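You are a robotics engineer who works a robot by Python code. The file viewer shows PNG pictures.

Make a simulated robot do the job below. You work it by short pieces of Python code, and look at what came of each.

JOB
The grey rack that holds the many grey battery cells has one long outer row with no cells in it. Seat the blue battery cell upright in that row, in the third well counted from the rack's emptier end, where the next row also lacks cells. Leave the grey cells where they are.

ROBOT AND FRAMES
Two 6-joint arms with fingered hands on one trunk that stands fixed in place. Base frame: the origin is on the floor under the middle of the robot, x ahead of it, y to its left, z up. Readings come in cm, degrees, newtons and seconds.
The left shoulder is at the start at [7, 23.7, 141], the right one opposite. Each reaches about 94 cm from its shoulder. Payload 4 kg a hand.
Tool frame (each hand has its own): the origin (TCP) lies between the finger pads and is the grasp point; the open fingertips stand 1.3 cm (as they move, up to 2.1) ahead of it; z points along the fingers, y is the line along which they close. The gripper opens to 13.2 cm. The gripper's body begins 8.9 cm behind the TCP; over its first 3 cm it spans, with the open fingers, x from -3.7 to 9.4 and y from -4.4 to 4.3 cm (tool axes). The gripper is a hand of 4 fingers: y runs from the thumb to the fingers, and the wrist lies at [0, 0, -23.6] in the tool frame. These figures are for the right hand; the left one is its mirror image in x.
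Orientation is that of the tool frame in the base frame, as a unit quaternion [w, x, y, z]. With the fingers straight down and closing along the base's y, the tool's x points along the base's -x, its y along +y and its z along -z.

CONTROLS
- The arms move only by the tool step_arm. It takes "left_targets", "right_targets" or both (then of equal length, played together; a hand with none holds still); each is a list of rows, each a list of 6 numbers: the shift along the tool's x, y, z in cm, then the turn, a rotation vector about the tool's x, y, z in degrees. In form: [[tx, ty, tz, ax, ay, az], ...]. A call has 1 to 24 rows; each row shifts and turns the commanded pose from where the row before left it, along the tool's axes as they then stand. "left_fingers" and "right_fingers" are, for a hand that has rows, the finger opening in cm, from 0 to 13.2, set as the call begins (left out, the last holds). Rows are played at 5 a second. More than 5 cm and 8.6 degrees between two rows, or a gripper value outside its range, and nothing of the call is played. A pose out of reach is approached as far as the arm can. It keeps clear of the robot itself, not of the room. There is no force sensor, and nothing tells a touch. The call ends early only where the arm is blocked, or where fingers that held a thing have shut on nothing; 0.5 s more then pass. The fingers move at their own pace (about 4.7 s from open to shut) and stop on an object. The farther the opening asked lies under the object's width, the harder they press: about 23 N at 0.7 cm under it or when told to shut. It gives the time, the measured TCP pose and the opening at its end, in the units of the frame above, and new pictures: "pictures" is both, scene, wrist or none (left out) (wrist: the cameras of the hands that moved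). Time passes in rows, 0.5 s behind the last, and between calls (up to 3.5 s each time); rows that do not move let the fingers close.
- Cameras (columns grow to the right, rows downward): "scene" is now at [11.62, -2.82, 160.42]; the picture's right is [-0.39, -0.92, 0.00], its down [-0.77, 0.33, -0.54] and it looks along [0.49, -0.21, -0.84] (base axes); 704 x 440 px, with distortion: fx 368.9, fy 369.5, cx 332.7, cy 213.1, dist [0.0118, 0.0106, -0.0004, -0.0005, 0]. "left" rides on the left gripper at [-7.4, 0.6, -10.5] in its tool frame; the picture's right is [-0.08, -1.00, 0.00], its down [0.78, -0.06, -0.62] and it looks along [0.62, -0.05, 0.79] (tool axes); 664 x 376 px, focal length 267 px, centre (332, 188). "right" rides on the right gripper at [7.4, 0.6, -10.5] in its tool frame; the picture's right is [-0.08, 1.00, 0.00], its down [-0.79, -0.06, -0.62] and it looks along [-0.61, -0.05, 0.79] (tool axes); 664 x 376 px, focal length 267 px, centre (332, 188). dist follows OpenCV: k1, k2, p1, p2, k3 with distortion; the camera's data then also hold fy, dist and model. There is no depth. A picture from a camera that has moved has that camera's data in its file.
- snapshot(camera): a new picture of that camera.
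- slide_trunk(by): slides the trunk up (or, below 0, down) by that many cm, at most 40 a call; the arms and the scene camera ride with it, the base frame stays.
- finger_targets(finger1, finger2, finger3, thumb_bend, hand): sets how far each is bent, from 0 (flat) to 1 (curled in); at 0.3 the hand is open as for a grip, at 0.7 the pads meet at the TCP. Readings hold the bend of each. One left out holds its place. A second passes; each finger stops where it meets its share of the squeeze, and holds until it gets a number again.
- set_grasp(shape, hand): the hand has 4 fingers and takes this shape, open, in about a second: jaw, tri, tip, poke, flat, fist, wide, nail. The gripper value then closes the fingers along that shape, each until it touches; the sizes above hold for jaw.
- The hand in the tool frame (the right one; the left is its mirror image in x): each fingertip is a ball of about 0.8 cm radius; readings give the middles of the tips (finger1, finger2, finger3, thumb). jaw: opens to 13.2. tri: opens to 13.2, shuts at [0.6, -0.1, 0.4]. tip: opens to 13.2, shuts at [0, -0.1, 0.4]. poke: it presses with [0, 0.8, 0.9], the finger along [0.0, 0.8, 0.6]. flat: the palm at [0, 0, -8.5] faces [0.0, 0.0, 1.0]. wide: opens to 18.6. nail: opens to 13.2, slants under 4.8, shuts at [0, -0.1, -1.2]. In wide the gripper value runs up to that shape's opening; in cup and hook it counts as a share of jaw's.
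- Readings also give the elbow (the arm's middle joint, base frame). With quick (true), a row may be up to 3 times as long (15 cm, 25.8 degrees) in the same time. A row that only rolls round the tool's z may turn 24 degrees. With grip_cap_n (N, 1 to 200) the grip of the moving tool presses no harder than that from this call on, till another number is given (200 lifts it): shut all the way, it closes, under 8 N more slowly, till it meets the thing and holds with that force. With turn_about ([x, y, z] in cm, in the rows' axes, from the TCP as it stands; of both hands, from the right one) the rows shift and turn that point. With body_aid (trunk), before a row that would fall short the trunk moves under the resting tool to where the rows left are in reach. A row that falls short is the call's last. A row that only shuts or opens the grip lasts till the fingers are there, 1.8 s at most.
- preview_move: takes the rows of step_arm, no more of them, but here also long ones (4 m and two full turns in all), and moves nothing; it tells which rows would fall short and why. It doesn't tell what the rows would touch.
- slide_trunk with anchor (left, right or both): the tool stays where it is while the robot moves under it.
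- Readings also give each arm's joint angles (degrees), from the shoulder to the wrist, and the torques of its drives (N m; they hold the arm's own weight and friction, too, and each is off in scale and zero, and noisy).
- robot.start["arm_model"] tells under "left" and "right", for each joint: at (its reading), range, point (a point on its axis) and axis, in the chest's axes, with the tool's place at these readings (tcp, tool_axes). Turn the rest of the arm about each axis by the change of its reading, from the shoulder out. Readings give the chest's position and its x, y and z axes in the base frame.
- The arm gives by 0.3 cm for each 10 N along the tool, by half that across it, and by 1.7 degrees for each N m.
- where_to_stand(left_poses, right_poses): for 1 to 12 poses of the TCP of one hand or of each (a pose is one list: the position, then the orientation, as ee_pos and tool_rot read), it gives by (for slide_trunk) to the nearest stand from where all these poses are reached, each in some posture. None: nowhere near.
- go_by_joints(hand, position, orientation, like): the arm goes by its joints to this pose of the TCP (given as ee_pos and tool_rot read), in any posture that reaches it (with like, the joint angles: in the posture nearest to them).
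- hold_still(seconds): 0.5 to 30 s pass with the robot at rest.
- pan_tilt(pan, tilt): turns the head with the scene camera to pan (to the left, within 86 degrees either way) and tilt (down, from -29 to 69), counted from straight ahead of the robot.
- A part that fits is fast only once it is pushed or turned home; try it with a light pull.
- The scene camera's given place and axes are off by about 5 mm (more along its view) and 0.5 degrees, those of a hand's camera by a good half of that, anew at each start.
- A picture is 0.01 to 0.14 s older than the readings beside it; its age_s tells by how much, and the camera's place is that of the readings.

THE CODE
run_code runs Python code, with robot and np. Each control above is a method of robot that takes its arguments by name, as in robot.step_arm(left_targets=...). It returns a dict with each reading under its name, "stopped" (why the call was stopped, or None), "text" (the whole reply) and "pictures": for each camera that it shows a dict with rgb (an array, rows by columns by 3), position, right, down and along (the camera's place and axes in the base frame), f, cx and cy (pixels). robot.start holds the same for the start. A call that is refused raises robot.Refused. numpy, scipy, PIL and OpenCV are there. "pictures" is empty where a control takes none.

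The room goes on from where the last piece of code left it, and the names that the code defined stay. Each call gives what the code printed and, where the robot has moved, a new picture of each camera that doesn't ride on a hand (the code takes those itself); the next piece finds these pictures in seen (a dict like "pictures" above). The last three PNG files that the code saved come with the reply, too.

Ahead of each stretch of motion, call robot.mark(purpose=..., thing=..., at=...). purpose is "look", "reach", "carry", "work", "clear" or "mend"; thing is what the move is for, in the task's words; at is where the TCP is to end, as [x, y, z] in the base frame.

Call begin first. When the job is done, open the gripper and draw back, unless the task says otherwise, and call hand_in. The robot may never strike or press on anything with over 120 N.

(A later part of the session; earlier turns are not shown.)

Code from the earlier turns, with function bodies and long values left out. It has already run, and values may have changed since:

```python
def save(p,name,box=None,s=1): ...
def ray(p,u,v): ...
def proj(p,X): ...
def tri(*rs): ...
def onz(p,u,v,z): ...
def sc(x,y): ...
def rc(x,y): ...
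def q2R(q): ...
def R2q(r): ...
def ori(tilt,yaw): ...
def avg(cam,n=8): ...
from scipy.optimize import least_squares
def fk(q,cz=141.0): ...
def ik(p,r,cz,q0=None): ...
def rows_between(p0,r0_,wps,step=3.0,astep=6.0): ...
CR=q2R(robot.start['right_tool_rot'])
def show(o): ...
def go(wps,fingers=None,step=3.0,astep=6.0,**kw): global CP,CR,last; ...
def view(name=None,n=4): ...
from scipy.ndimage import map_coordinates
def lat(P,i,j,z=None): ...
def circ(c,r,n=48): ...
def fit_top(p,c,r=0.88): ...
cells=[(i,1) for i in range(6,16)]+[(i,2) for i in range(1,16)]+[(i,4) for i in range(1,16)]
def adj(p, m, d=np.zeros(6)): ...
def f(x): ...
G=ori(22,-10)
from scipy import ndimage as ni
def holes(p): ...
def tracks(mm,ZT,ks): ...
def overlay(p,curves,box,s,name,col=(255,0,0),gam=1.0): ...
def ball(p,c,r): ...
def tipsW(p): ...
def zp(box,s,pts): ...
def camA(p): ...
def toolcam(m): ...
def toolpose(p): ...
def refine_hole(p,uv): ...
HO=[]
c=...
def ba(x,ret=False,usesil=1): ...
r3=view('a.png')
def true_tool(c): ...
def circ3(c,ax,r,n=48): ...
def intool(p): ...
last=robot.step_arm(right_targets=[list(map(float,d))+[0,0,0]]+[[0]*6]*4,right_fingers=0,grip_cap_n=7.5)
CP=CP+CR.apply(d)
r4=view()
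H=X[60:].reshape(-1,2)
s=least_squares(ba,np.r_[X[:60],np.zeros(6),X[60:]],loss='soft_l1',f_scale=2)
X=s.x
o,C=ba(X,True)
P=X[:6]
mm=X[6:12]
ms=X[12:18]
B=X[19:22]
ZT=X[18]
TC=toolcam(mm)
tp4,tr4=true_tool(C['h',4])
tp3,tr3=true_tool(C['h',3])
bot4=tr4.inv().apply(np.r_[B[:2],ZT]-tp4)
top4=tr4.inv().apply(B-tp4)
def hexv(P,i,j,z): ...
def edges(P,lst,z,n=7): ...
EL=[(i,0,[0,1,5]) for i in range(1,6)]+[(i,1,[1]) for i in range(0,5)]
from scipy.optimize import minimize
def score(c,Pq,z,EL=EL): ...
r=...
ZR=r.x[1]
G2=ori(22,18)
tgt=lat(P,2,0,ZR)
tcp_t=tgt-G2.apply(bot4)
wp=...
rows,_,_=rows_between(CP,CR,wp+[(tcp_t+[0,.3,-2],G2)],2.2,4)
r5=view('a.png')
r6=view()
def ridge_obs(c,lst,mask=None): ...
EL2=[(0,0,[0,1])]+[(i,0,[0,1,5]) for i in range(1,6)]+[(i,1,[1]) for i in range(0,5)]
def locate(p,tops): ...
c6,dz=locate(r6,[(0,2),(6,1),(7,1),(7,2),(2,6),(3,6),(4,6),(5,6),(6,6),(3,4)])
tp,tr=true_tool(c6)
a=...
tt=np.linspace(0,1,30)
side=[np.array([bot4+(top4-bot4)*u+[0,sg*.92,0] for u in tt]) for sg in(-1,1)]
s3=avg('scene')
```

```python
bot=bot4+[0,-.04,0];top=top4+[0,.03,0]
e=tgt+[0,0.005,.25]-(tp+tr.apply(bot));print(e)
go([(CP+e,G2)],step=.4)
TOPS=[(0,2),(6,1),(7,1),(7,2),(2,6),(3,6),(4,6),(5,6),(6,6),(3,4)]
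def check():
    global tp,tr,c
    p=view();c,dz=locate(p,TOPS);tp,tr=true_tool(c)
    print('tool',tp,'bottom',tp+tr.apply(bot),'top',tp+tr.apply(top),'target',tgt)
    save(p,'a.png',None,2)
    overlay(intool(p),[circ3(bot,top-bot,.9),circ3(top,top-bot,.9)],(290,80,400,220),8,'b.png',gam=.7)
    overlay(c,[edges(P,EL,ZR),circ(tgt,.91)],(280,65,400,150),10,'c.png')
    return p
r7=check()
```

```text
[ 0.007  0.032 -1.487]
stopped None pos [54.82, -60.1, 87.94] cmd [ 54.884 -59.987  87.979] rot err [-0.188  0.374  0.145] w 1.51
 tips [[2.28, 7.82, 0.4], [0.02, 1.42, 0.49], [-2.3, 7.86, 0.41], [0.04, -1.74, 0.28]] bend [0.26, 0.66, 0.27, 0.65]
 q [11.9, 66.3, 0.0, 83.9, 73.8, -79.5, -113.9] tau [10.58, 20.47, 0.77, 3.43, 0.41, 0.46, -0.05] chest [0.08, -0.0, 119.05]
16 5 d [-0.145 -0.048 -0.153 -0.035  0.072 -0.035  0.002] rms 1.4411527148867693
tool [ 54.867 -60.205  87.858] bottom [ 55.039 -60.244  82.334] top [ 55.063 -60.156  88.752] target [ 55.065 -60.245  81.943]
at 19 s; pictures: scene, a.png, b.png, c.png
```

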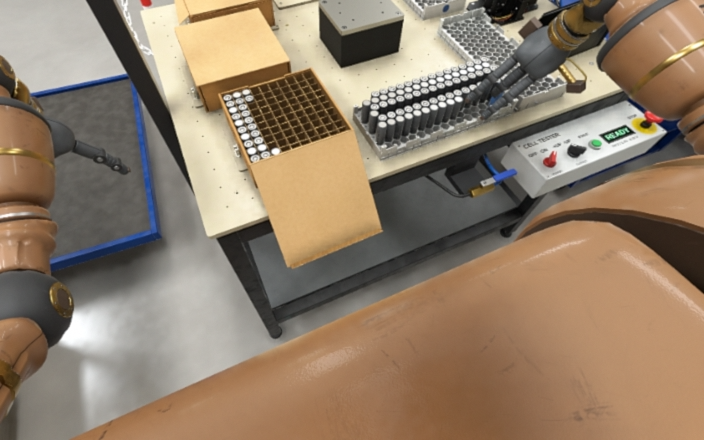

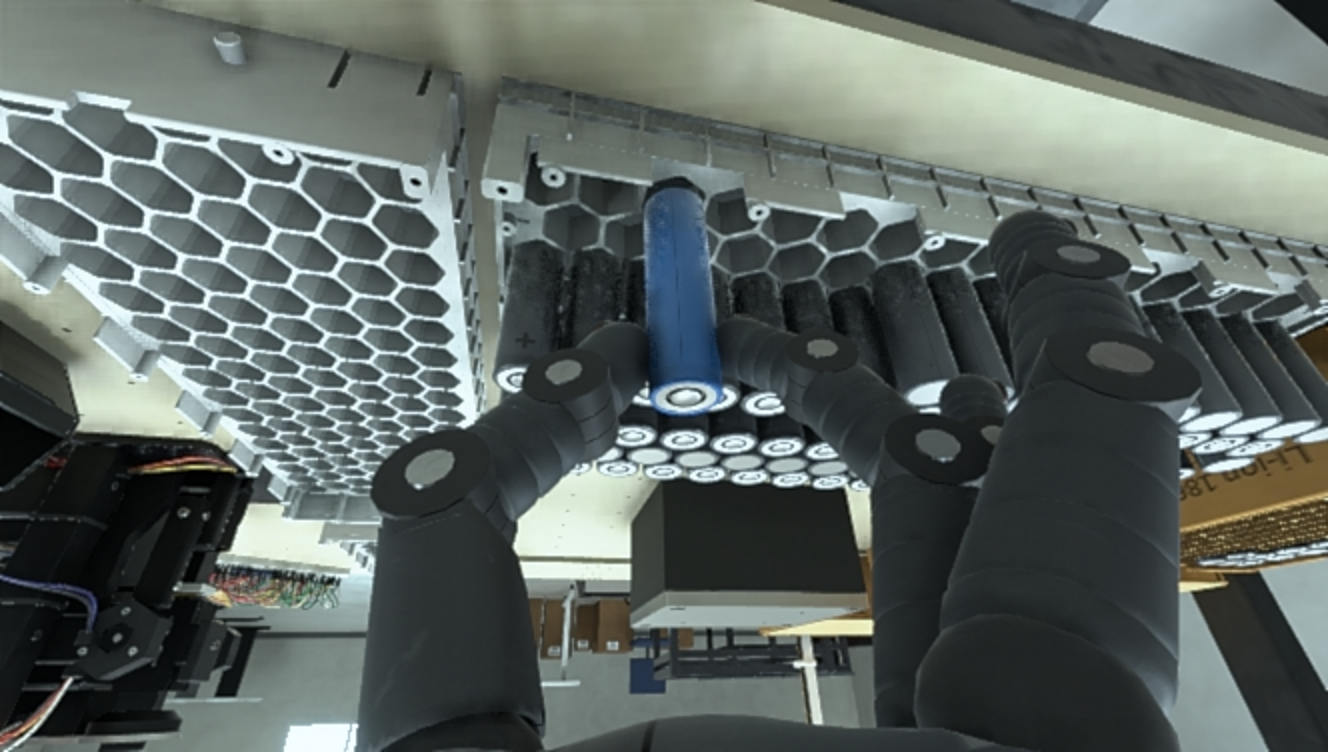

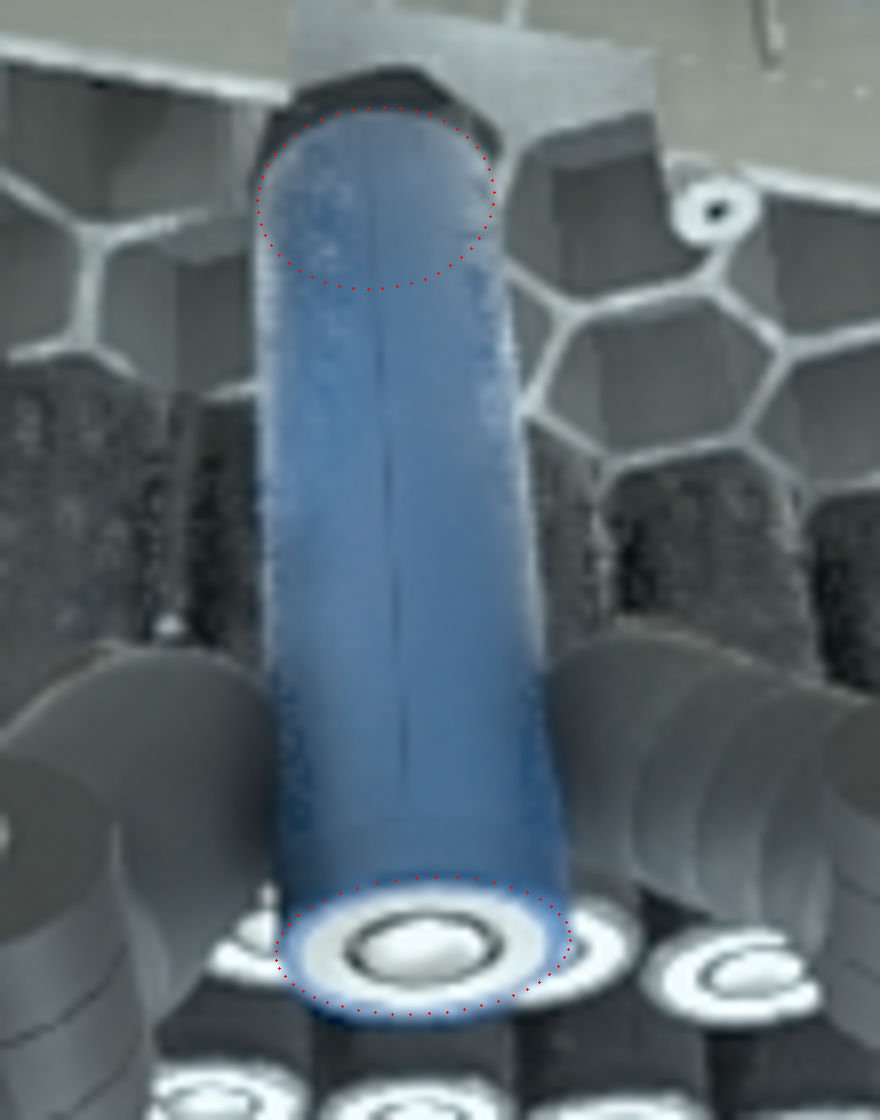

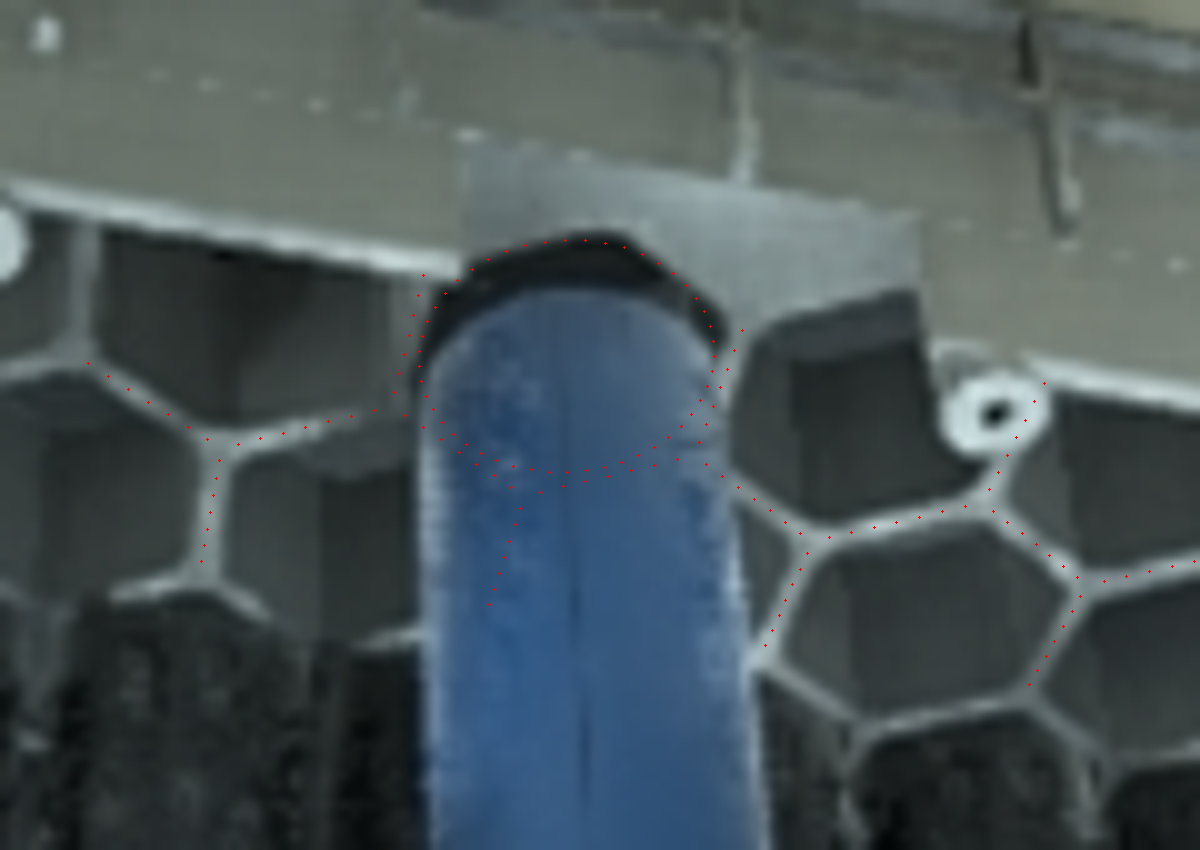

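```python
go([(CP+[.02,0,-.2],G2),(CP+[.02,-.005,-.9],G2)],step=.2)
TOPS=[(2,6),(3,6),(4,6),(5,6),(6,6),(2,4),(3,4),(4,4),(5,4),(6,4)]
r8=check()
```

```text
stopped None pos [54.83, -60.0, 86.99] cmd [ 54.904 -59.992  87.079] rot err [-0.149  0.267  0.031] w 1.51
 tips [[2.28, 7.82, 0.4], [0.02, 1.42, 0.49], [-2.3, 7.86, 0.41], [0.04, -1.74, 0.28]] bend [0.26, 0.66, 0.27, 0.65]
 q [11.2, 65.6, 0.0, 83.4, 73.4, -78.6, -114.4] tau [11.34, 20.8, 1.3, 3.55, 0.22, 0.36, -0.12] chest [0.07, -0.0, 119.05]
16 9 d [ 0.034  0.116 -0.095 -0.003  0.02   0.124 -0.004] rms 1.7870405963159852
tool [ 54.802 -60.228  86.896] bottom [ 54.976 -60.257  81.372] top [ 54.997 -60.18   87.79 ] target [ 55.065 -60.245  81.943]
at 20 s; pictures: scene, a.png, b.png, c.png
```

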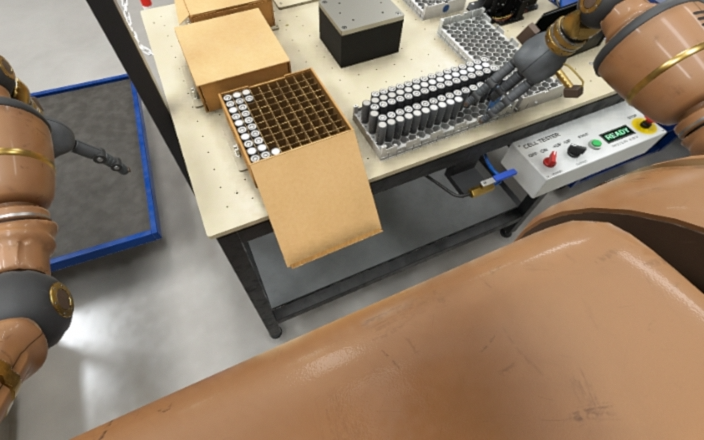

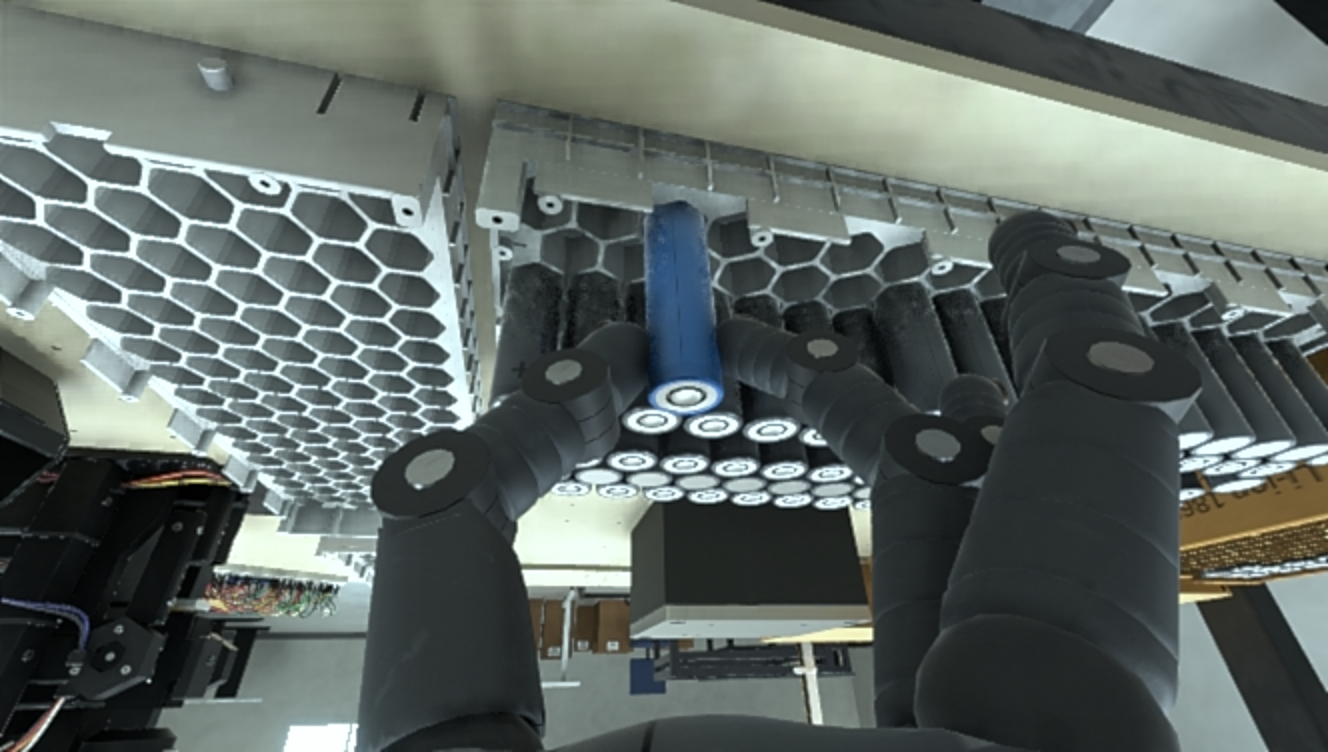

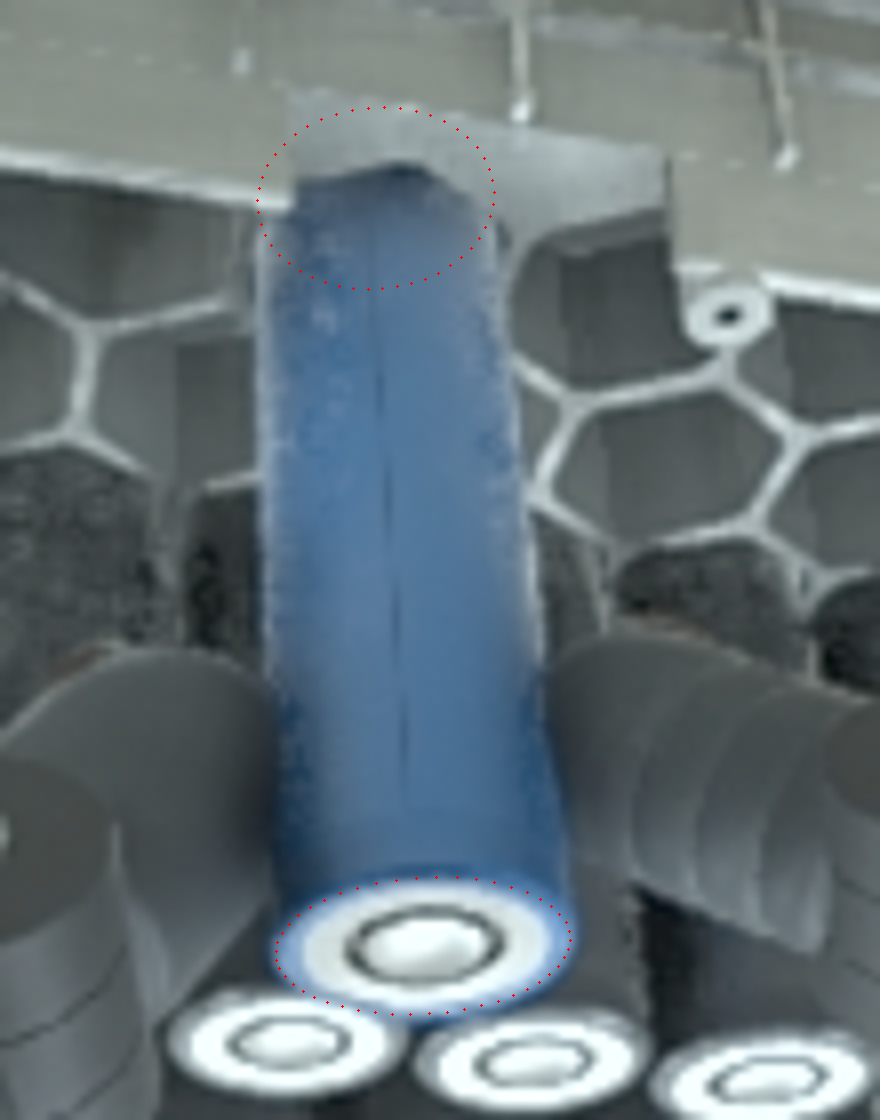

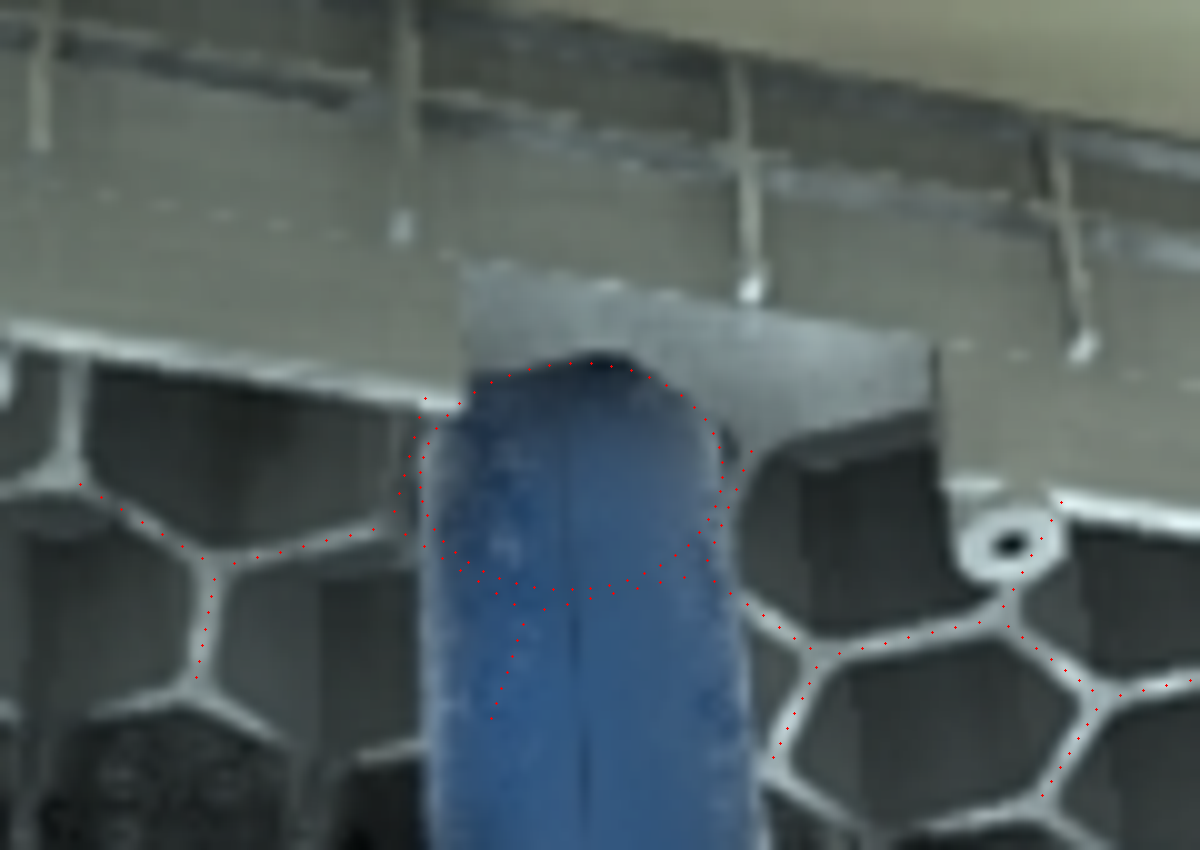

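```python
robot.mark(purpose='work',thing='blue battery cell',at=[54.9,-60.25,85.85])
go([(CP+[.07,-.015,-.25],G2),(CP+[.08,-.03,-1.15],G2)],step=.25)
TOPS+=[(2,2),(3,2),(4,2)]
r9=check()
```

```text
stopped None pos [54.91, -60.01, 85.97] cmd [ 54.984 -60.022  85.929] rot err [-0.166  0.378  0.034] w 1.51
 tips [[2.28, 7.82, 0.4], [0.02, 1.42, 0.49], [-2.3, 7.86, 0.41], [0.04, -1.74, 0.28]] bend [0.26, 0.66, 0.27, 0.65]
 q [11.3, 64.3, 0.0, 82.7, 72.2, -78.3, -115.1] tau [10.65, 19.07, 1.3, 3.49, 0.25, 0.24, -0.15] chest [0.07, -0.0, 119.05]
14 10 d [-0.021 -0.031 -0.019 -0.059  0.064  0.026  0.003] rms 0.3317758552272202
tool [ 54.956 -60.192  85.848] bottom [ 55.126 -60.231  80.324] top [ 55.152 -60.143  86.742] target [ 55.065 -60.245  81.943]
at 22 s; pictures: scene, a.png, b.png, c.png
```

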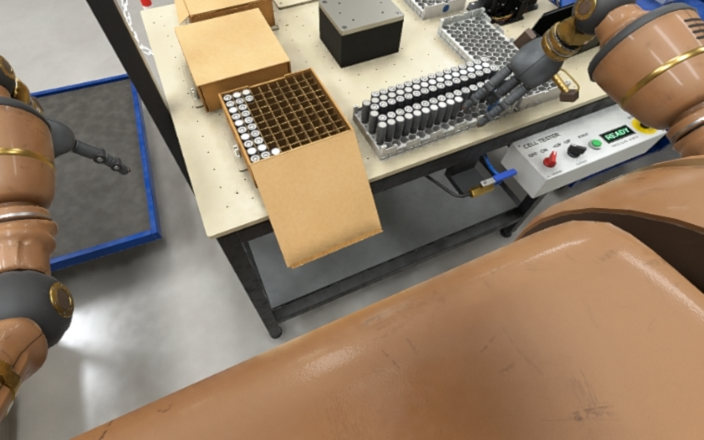

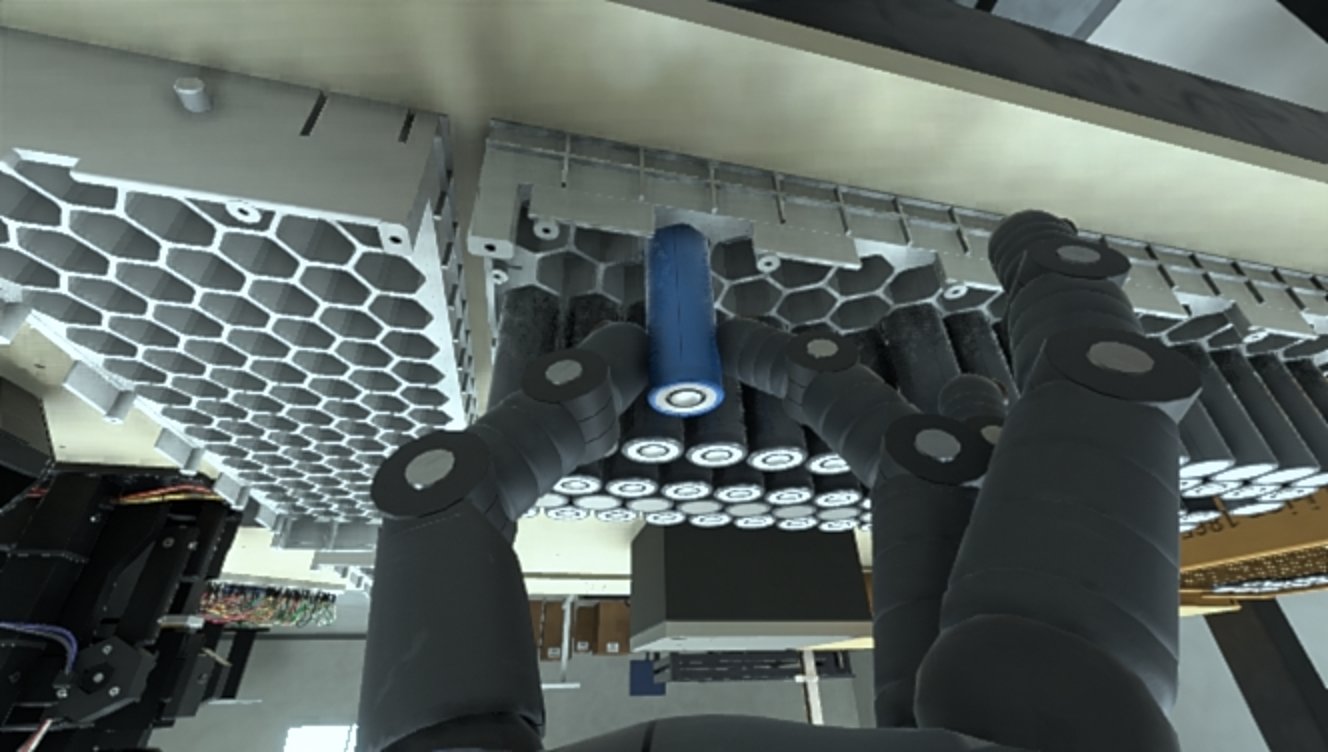

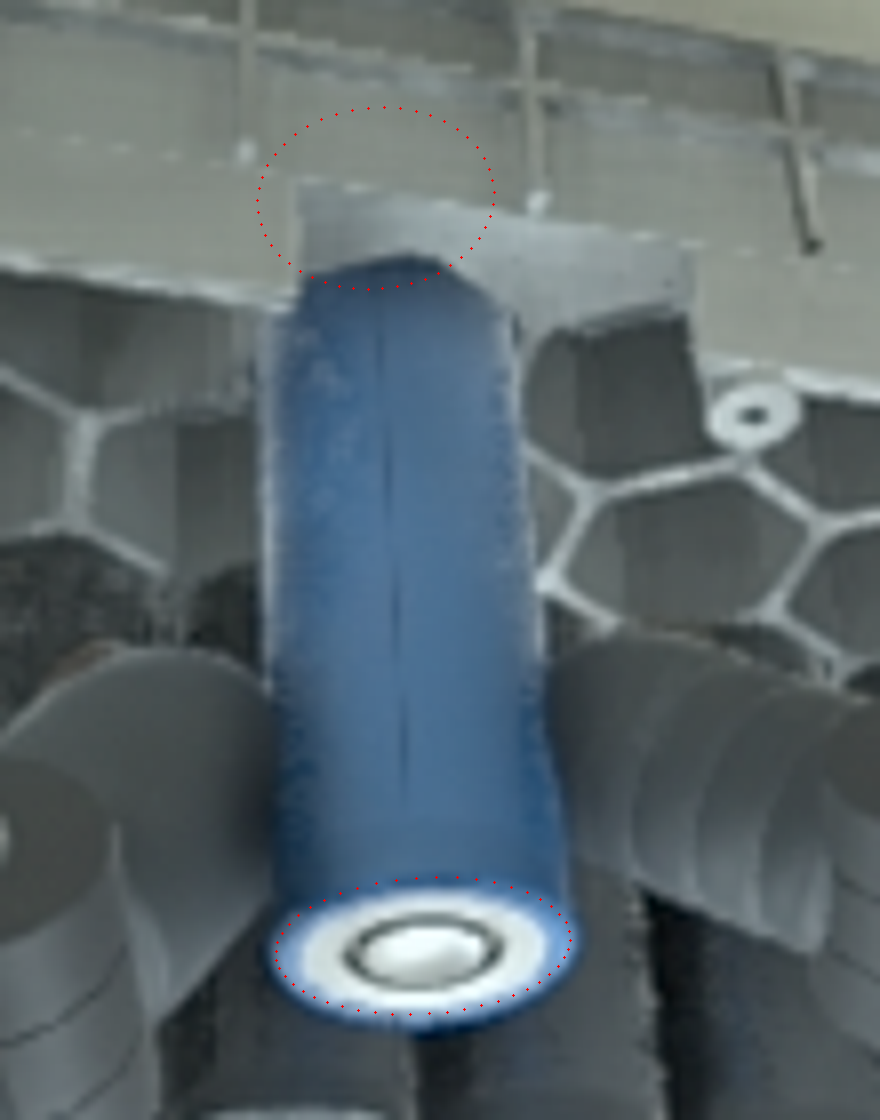

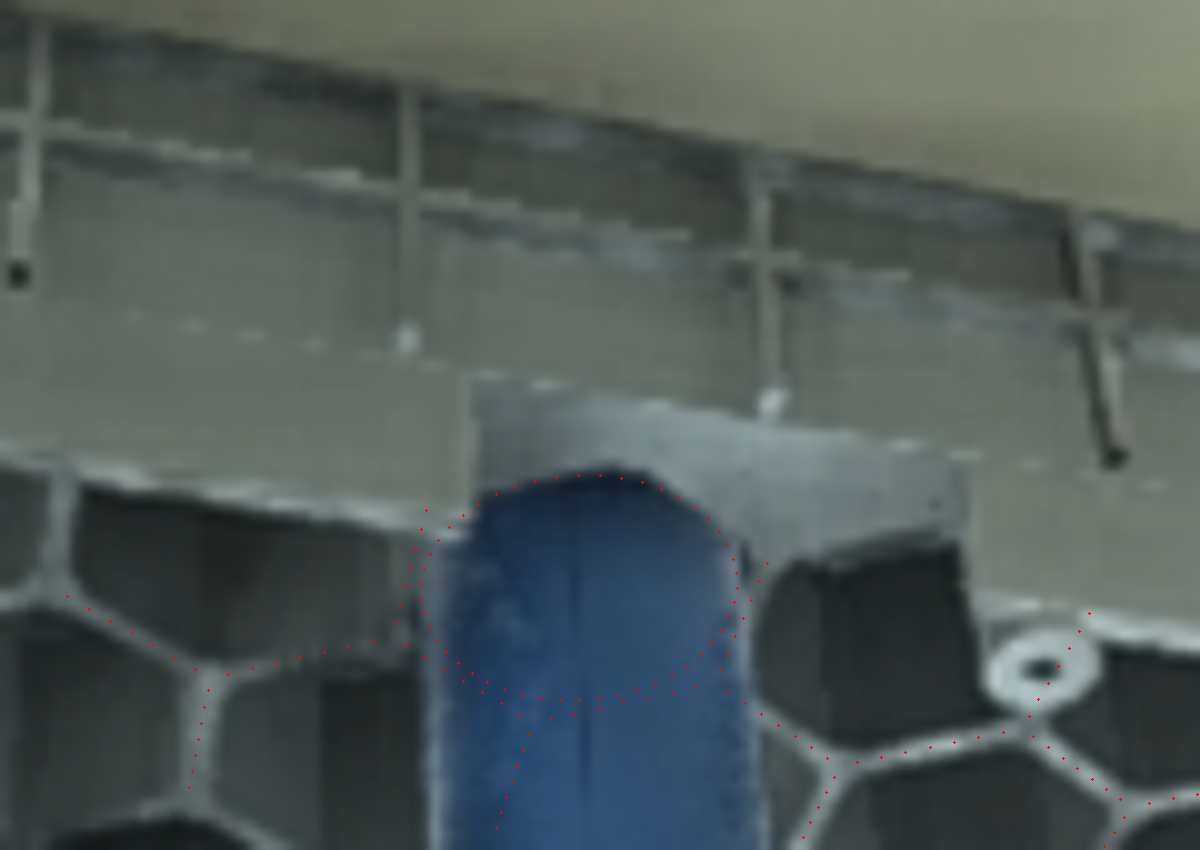

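```python
robot.mark(purpose='clear',thing='blue battery cell',at=[48,-60,99])
p0=CP.copy()
go([(p0,G2),(p0,G2),(p0,G2),(p0+[0,0,.8],G2),(p0+[0,0,2.2],G2),(p0+[-.3,0,4],G2),(p0+[-7,0,13],ori(18,14))],fingers=3.2,step=2.0)
r10=view();c,dz=locate(r10,cells[:4]+[(i,2) for i in range(4,10)]+[(i,4) for i in range(1,10)])
s4=avg('scene')
overlay(c,[circ(lat(P,2,0),.91),circ(tgt,.91)],(230,30,450,190),6,'a.png')
overlay(adj(s4,ms),[circ(lat(P,2,0),.91,16)],(340,50,560,170),6,'b.png')
save(r10,'c.png',None,2)
```

```text
stopped None pos [52.1, -59.9, 93.1] cmd [ 47.984 -60.022  98.929] rot err [ 0.595 -2.519  2.575] w 3.2
 tips [[2.29, 10.27, -1.16], [0.02, 2.34, 0.52], [-2.37, 10.35, -1.24], [0.1, -2.47, 0.26]] bend [0.01, 0.6, 0.0, 0.6]
 q [-6.8, 90.4, 0.0, 90.7, 96.3, -63.5, -107.6] tau [9.53, 21.31, 1.16, -0.06, 0.33, 0.37, -0.17] chest [0.08, -0.08, 119.54]
code8:22: RuntimeWarning: divide by zero encountered in divide
  e=(G*rm[:,None]).sum(0)/(G.sum(0)+1e-9);w=G.sum(0)**(1/3);w=np.minimum(w/np.median(w),1)
code8:22: RuntimeWarning: invalid value encountered in divide
  e=(G*rm[:,None]).sum(0)/(G.sum(0)+1e-9);w=G.sum(0)**(1/3);w=np.minimum(w/np.median(w),1)
Traceback (most recent call last):
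  File "code22", line 5, in <module>
    r10=view();c,dz=locate(r10,cells[:4]+[(i,2) for i in range(4,10)]+[(i,4) for i in range(1,10)])
                    ~~~~~~^^^^^^^^^^^^^^^^^^^^^^^^^^^^^^^^^^^^^^^^^^^^^^^^^^^^^^^^^^^^^^^^^^^^^^^^^
  File "code18", line 24, in locate
    cc,r,e=fit_top(c,lat(P,i,j),.83)
           ~~~~~~~^^^^^^^^^^^^^^^^^^
  File "code8", line 24, in fit_top
    x=np.linalg.lstsq(A*w[:,None],e*w,rcond=None)[0];c[:2]+=x[:2]
      ~~~~~~~~~~~~~~~^^^^^^^^^^^^^^^^^^^^^^^^^^^^
numpy.linalg.LinAlgError: SVD did not converge in Linear Least Squares
at 25 s; pictures: scene
```

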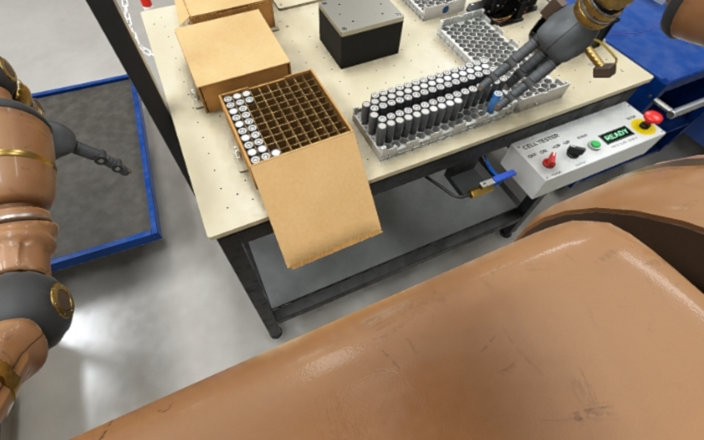

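```python
print(last['text'])
c=adj(r10,mm);s4=avg('scene')
overlay(c,[circ(lat(P,2,0),.91),circ(tgt,.91)],(230,20,450,180),6,'a.png')
overlay(adj(s4,ms),[circ(lat(P,2,0),.91,16)],(340,50,560,170),6,'b.png')
save(r10,'c.png',None,2)
CP=np.array(last['right_ee_pos']);CR=q2R(last['right_tool_rot'])
for g in [([52,-55,101],ori(18,8)),([53,-57,101],ori(18,12))]:
    rows,_,_=rows_between(CP,CR,[g],2,4);print(robot.preview_move(right_targets=rows)['text'],ik(np.array(g[0]),g[1],119.5))
```

```text
t: 24.9
left_ee_pos: [69.99, 23.59, 82.4]
left_tool_rot: [-0.001, 0.001, 1.0, 0.001]
left_grip_width: 13.2
left_shape: jaw
left_bend: [0.3, 0.3, 0.3, 0.3]
left_fingertips: [[-2.27, 7.39, 0.51], [0.0, 7.39, 0.47], [2.31, 7.37, 0.53], [-0.06, -7.68, 0.42]]
left_joint angles: [49.9, 0.0, 0.0, 57.7, 0.0, -107.6, 90.0]
left_joint torques: [23.1, 2.16, 1.45, 9.7, 0.04, -0.05, 0.16]
left_elbow: [36.25, 23.47, 98.77]
right_ee_pos: [52.1, -59.9, 93.1]
right_tool_rot: [0.177, -0.142, 0.974, 0.025]
right_grip_width: 3.2
right_shape: tip
right_bend: [0.01, 0.6, 0.0, 0.6]
right_fingertips: [[2.29, 10.27, -1.16], [0.02, 2.34, 0.52], [-2.37, 10.35, -1.24], [0.1, -2.47, 0.26]]
right_joint angles: [-6.8, 90.4, 0.0, 90.7, 96.3, -63.5, -107.6]
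right_joint torques: [9.53, 21.31, 1.16, -0.06, 0.33, 0.37, -0.17]
right_elbow: [10.14, -59.54, 119.42]
right hand out of reach, approached as far as the arm can: row 9 (row 9: the arm can't take that pose from this posture; short by 1.5 cm and 1.0 degrees)
right joints allow a turn about the tool's z of: [280.0, -60.0]
trunk travel left (down, up): [-67.2, 26.8]
chest position: [0.08, -0.08, 119.54]
chest axes: [[1.0, -0.0002, -0.0005], [0.0002, 1.0, 0.0007], [0.0005, -0.0007, 1.0]]
head pan, tilt: [-23.2, 57.4]
every row is in reach
right fingertips at the last pose, as now bent (base frame): [[48.1, -45.2, 101.4], [51.9, -52.7, 100.5], [52.5, -44.6, 102.8], [52.5, -57.5, 100.7]] (array([ 16.321,  78.105,   0.   ,  99.816,  80.461, -90.125, -87.999]), np.float64(1.108701142959124e-13))
every row is in reach
right fingertips at the last pose, as now bent (base frame): [[48.5, -47.5, 101.4], [52.7, -54.7, 100.5], [52.7, -46.6, 102.8], [53.7, -59.5, 100.7]] (array([ 22.255,  72.418,  -0.   ,  93.963,  76.464, -95.571, -97.268]), np.float64(3.123685678901349e-14))
at 25 s; pictures: scene, a.png, b.png, c.png
```

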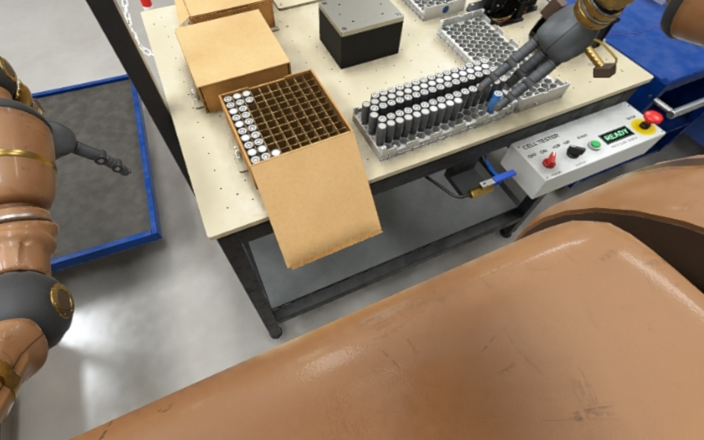

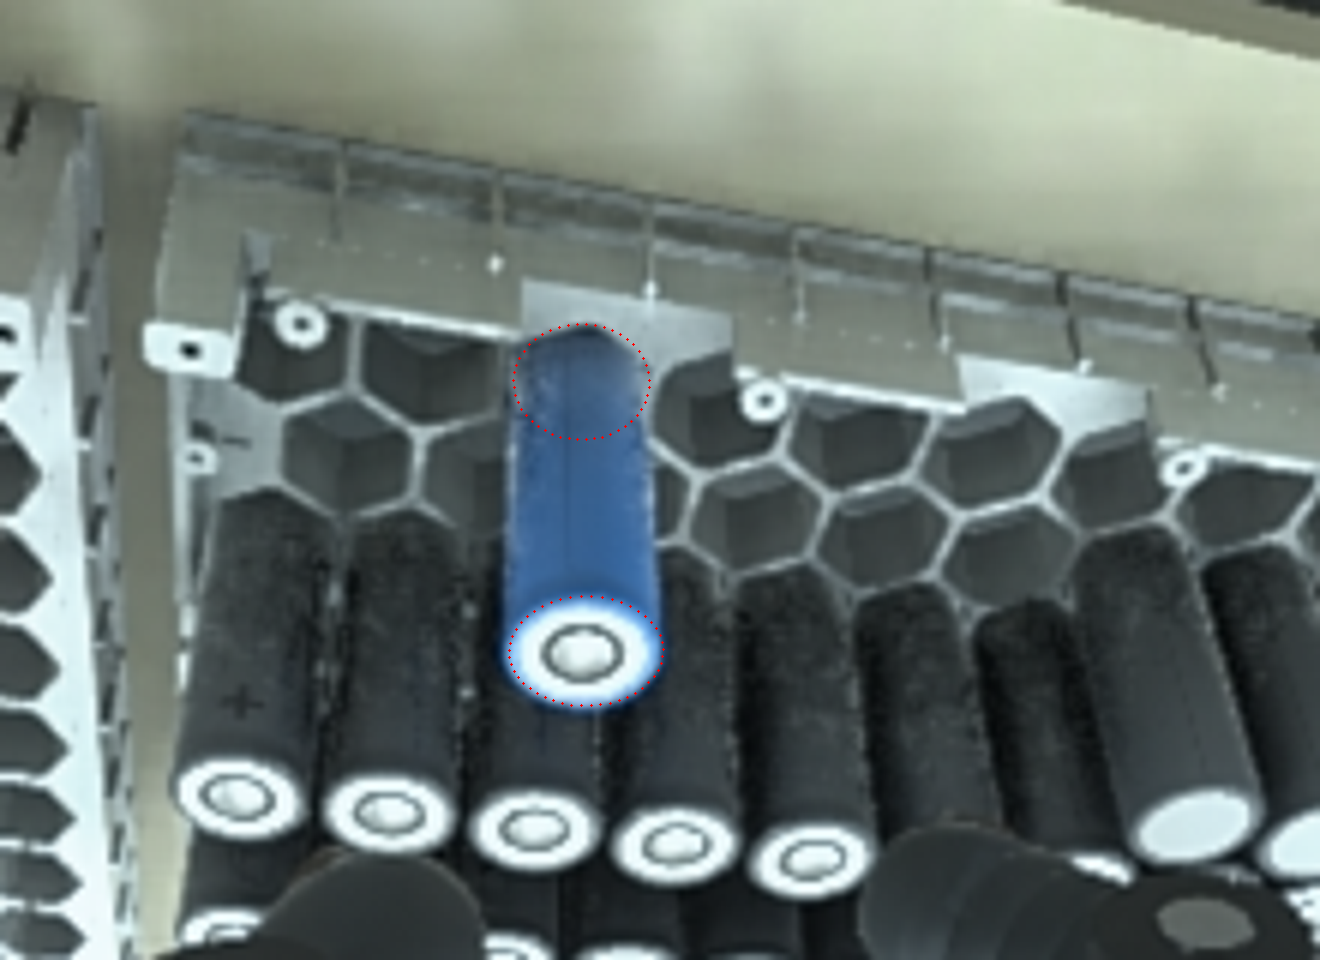

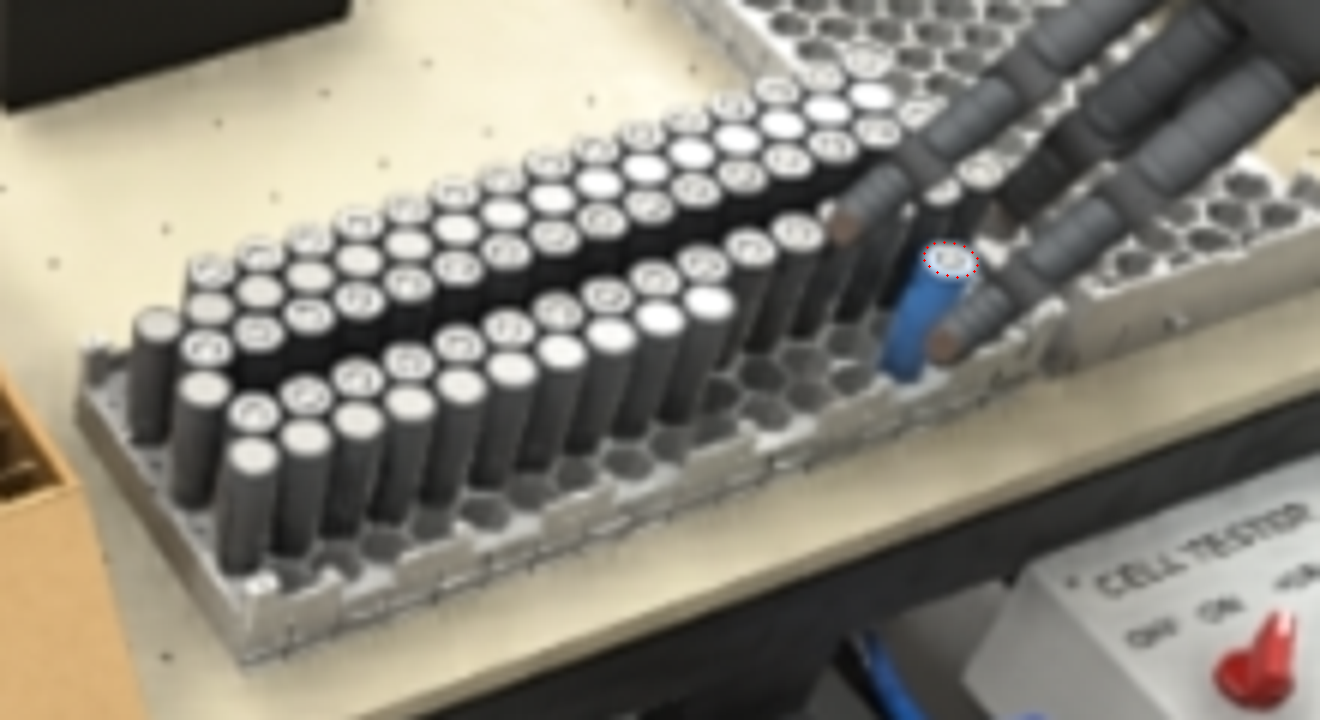

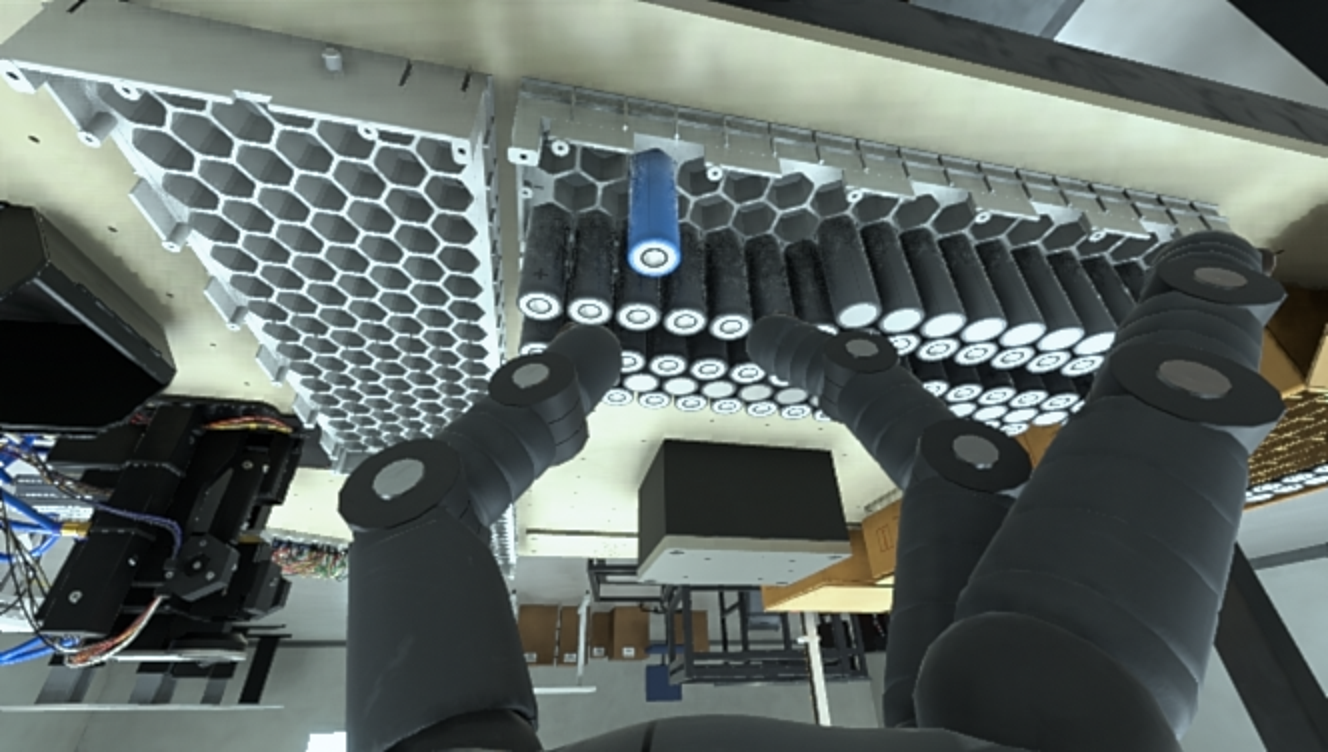

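```python
robot.mark(purpose='clear',thing='blue battery cell',at=[52,-55,101])
go([([52,-55,101],ori(18,8))],fingers=8.0,step=1.6,astep=3)
r11=view('a.png');s5=avg('scene')
overlay(adj(s5,ms),[circ(lat(P,2,0),.91,16)],(340,50,560,170),6,'b.png')
```

```text
stopped None pos [52.13, -55.15, 101.19] cmd [ 52. -55. 101.] rot err [-0.323 -0.135 -0.039] w 7.83
 tips [[2.29, 10.27, -1.16], [0.0, 4.84, 0.42], [-2.37, 10.35, -1.24], [0.03, -4.86, 0.4]] bend [0.01, 0.46, 0.0, 0.47]
 q [17.8, 76.8, 0.0, 99.7, 79.1, -91.7, -88.2] tau [9.74, 18.62, 1.14, 1.48, 0.13, 0.49, -0.22] chest [0.28, 0.03, 119.37]
at 27 s; pictures: scene, a.png, b.png
```

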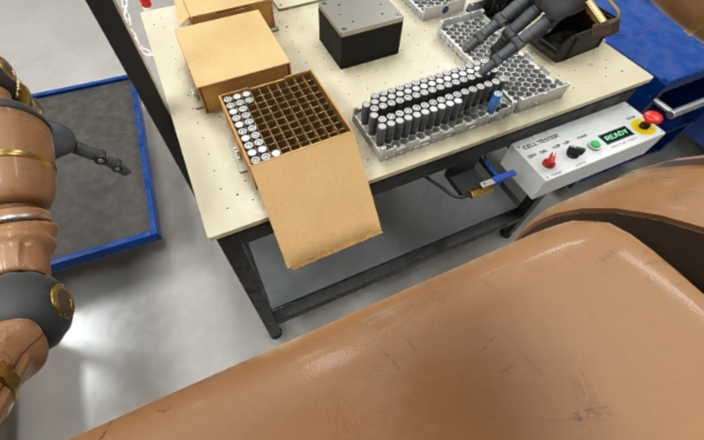

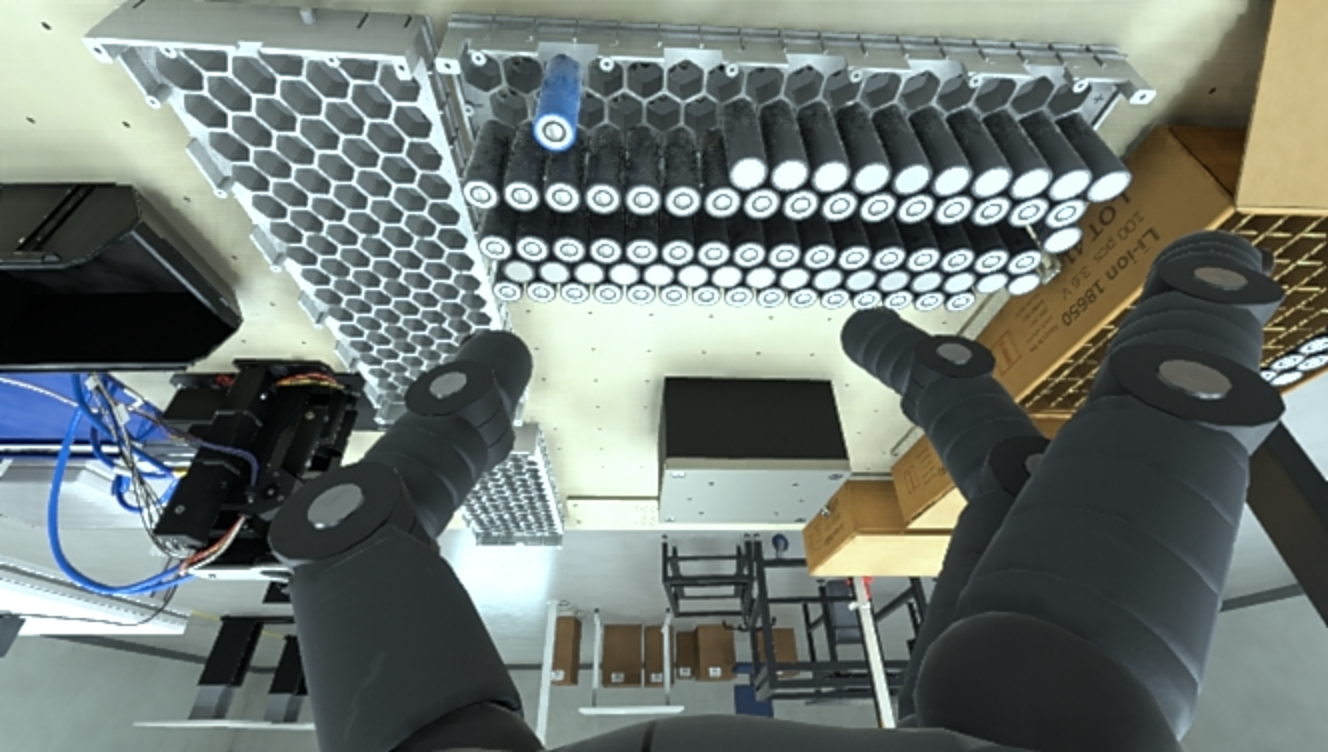

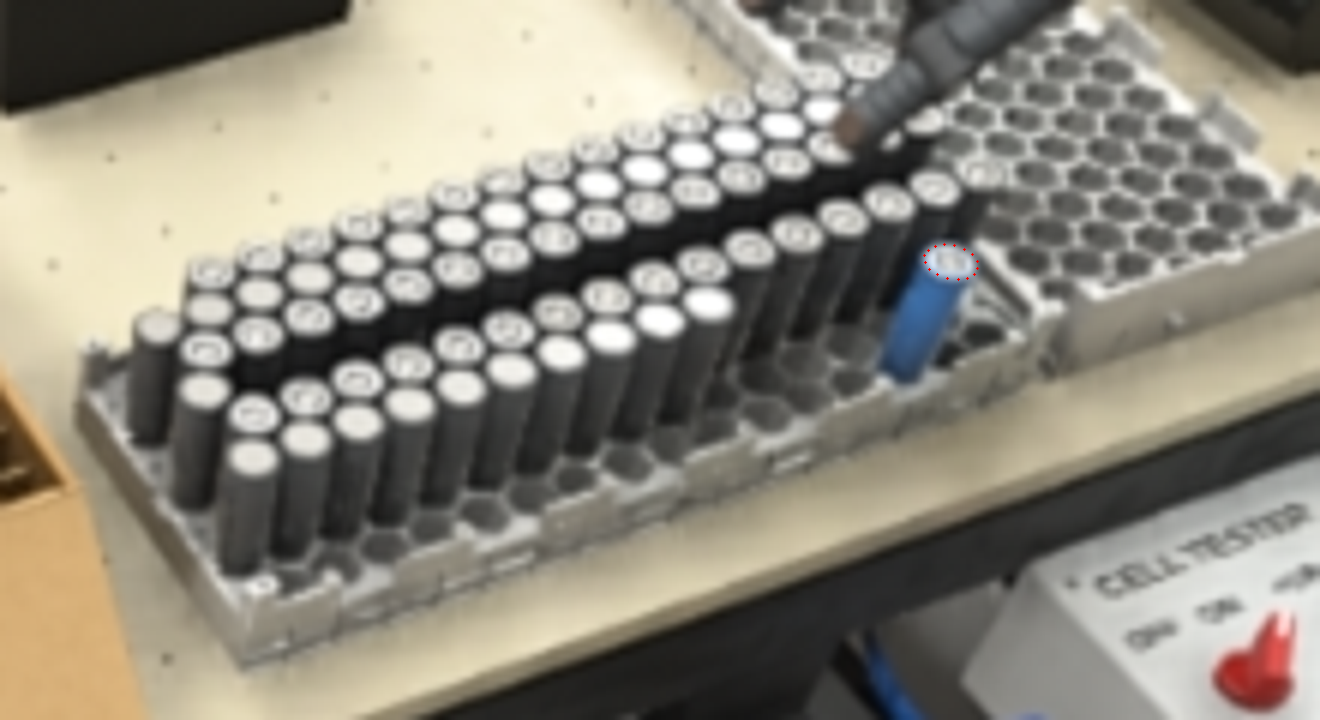

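Request:
hand_in()

```text
Handed in.
```

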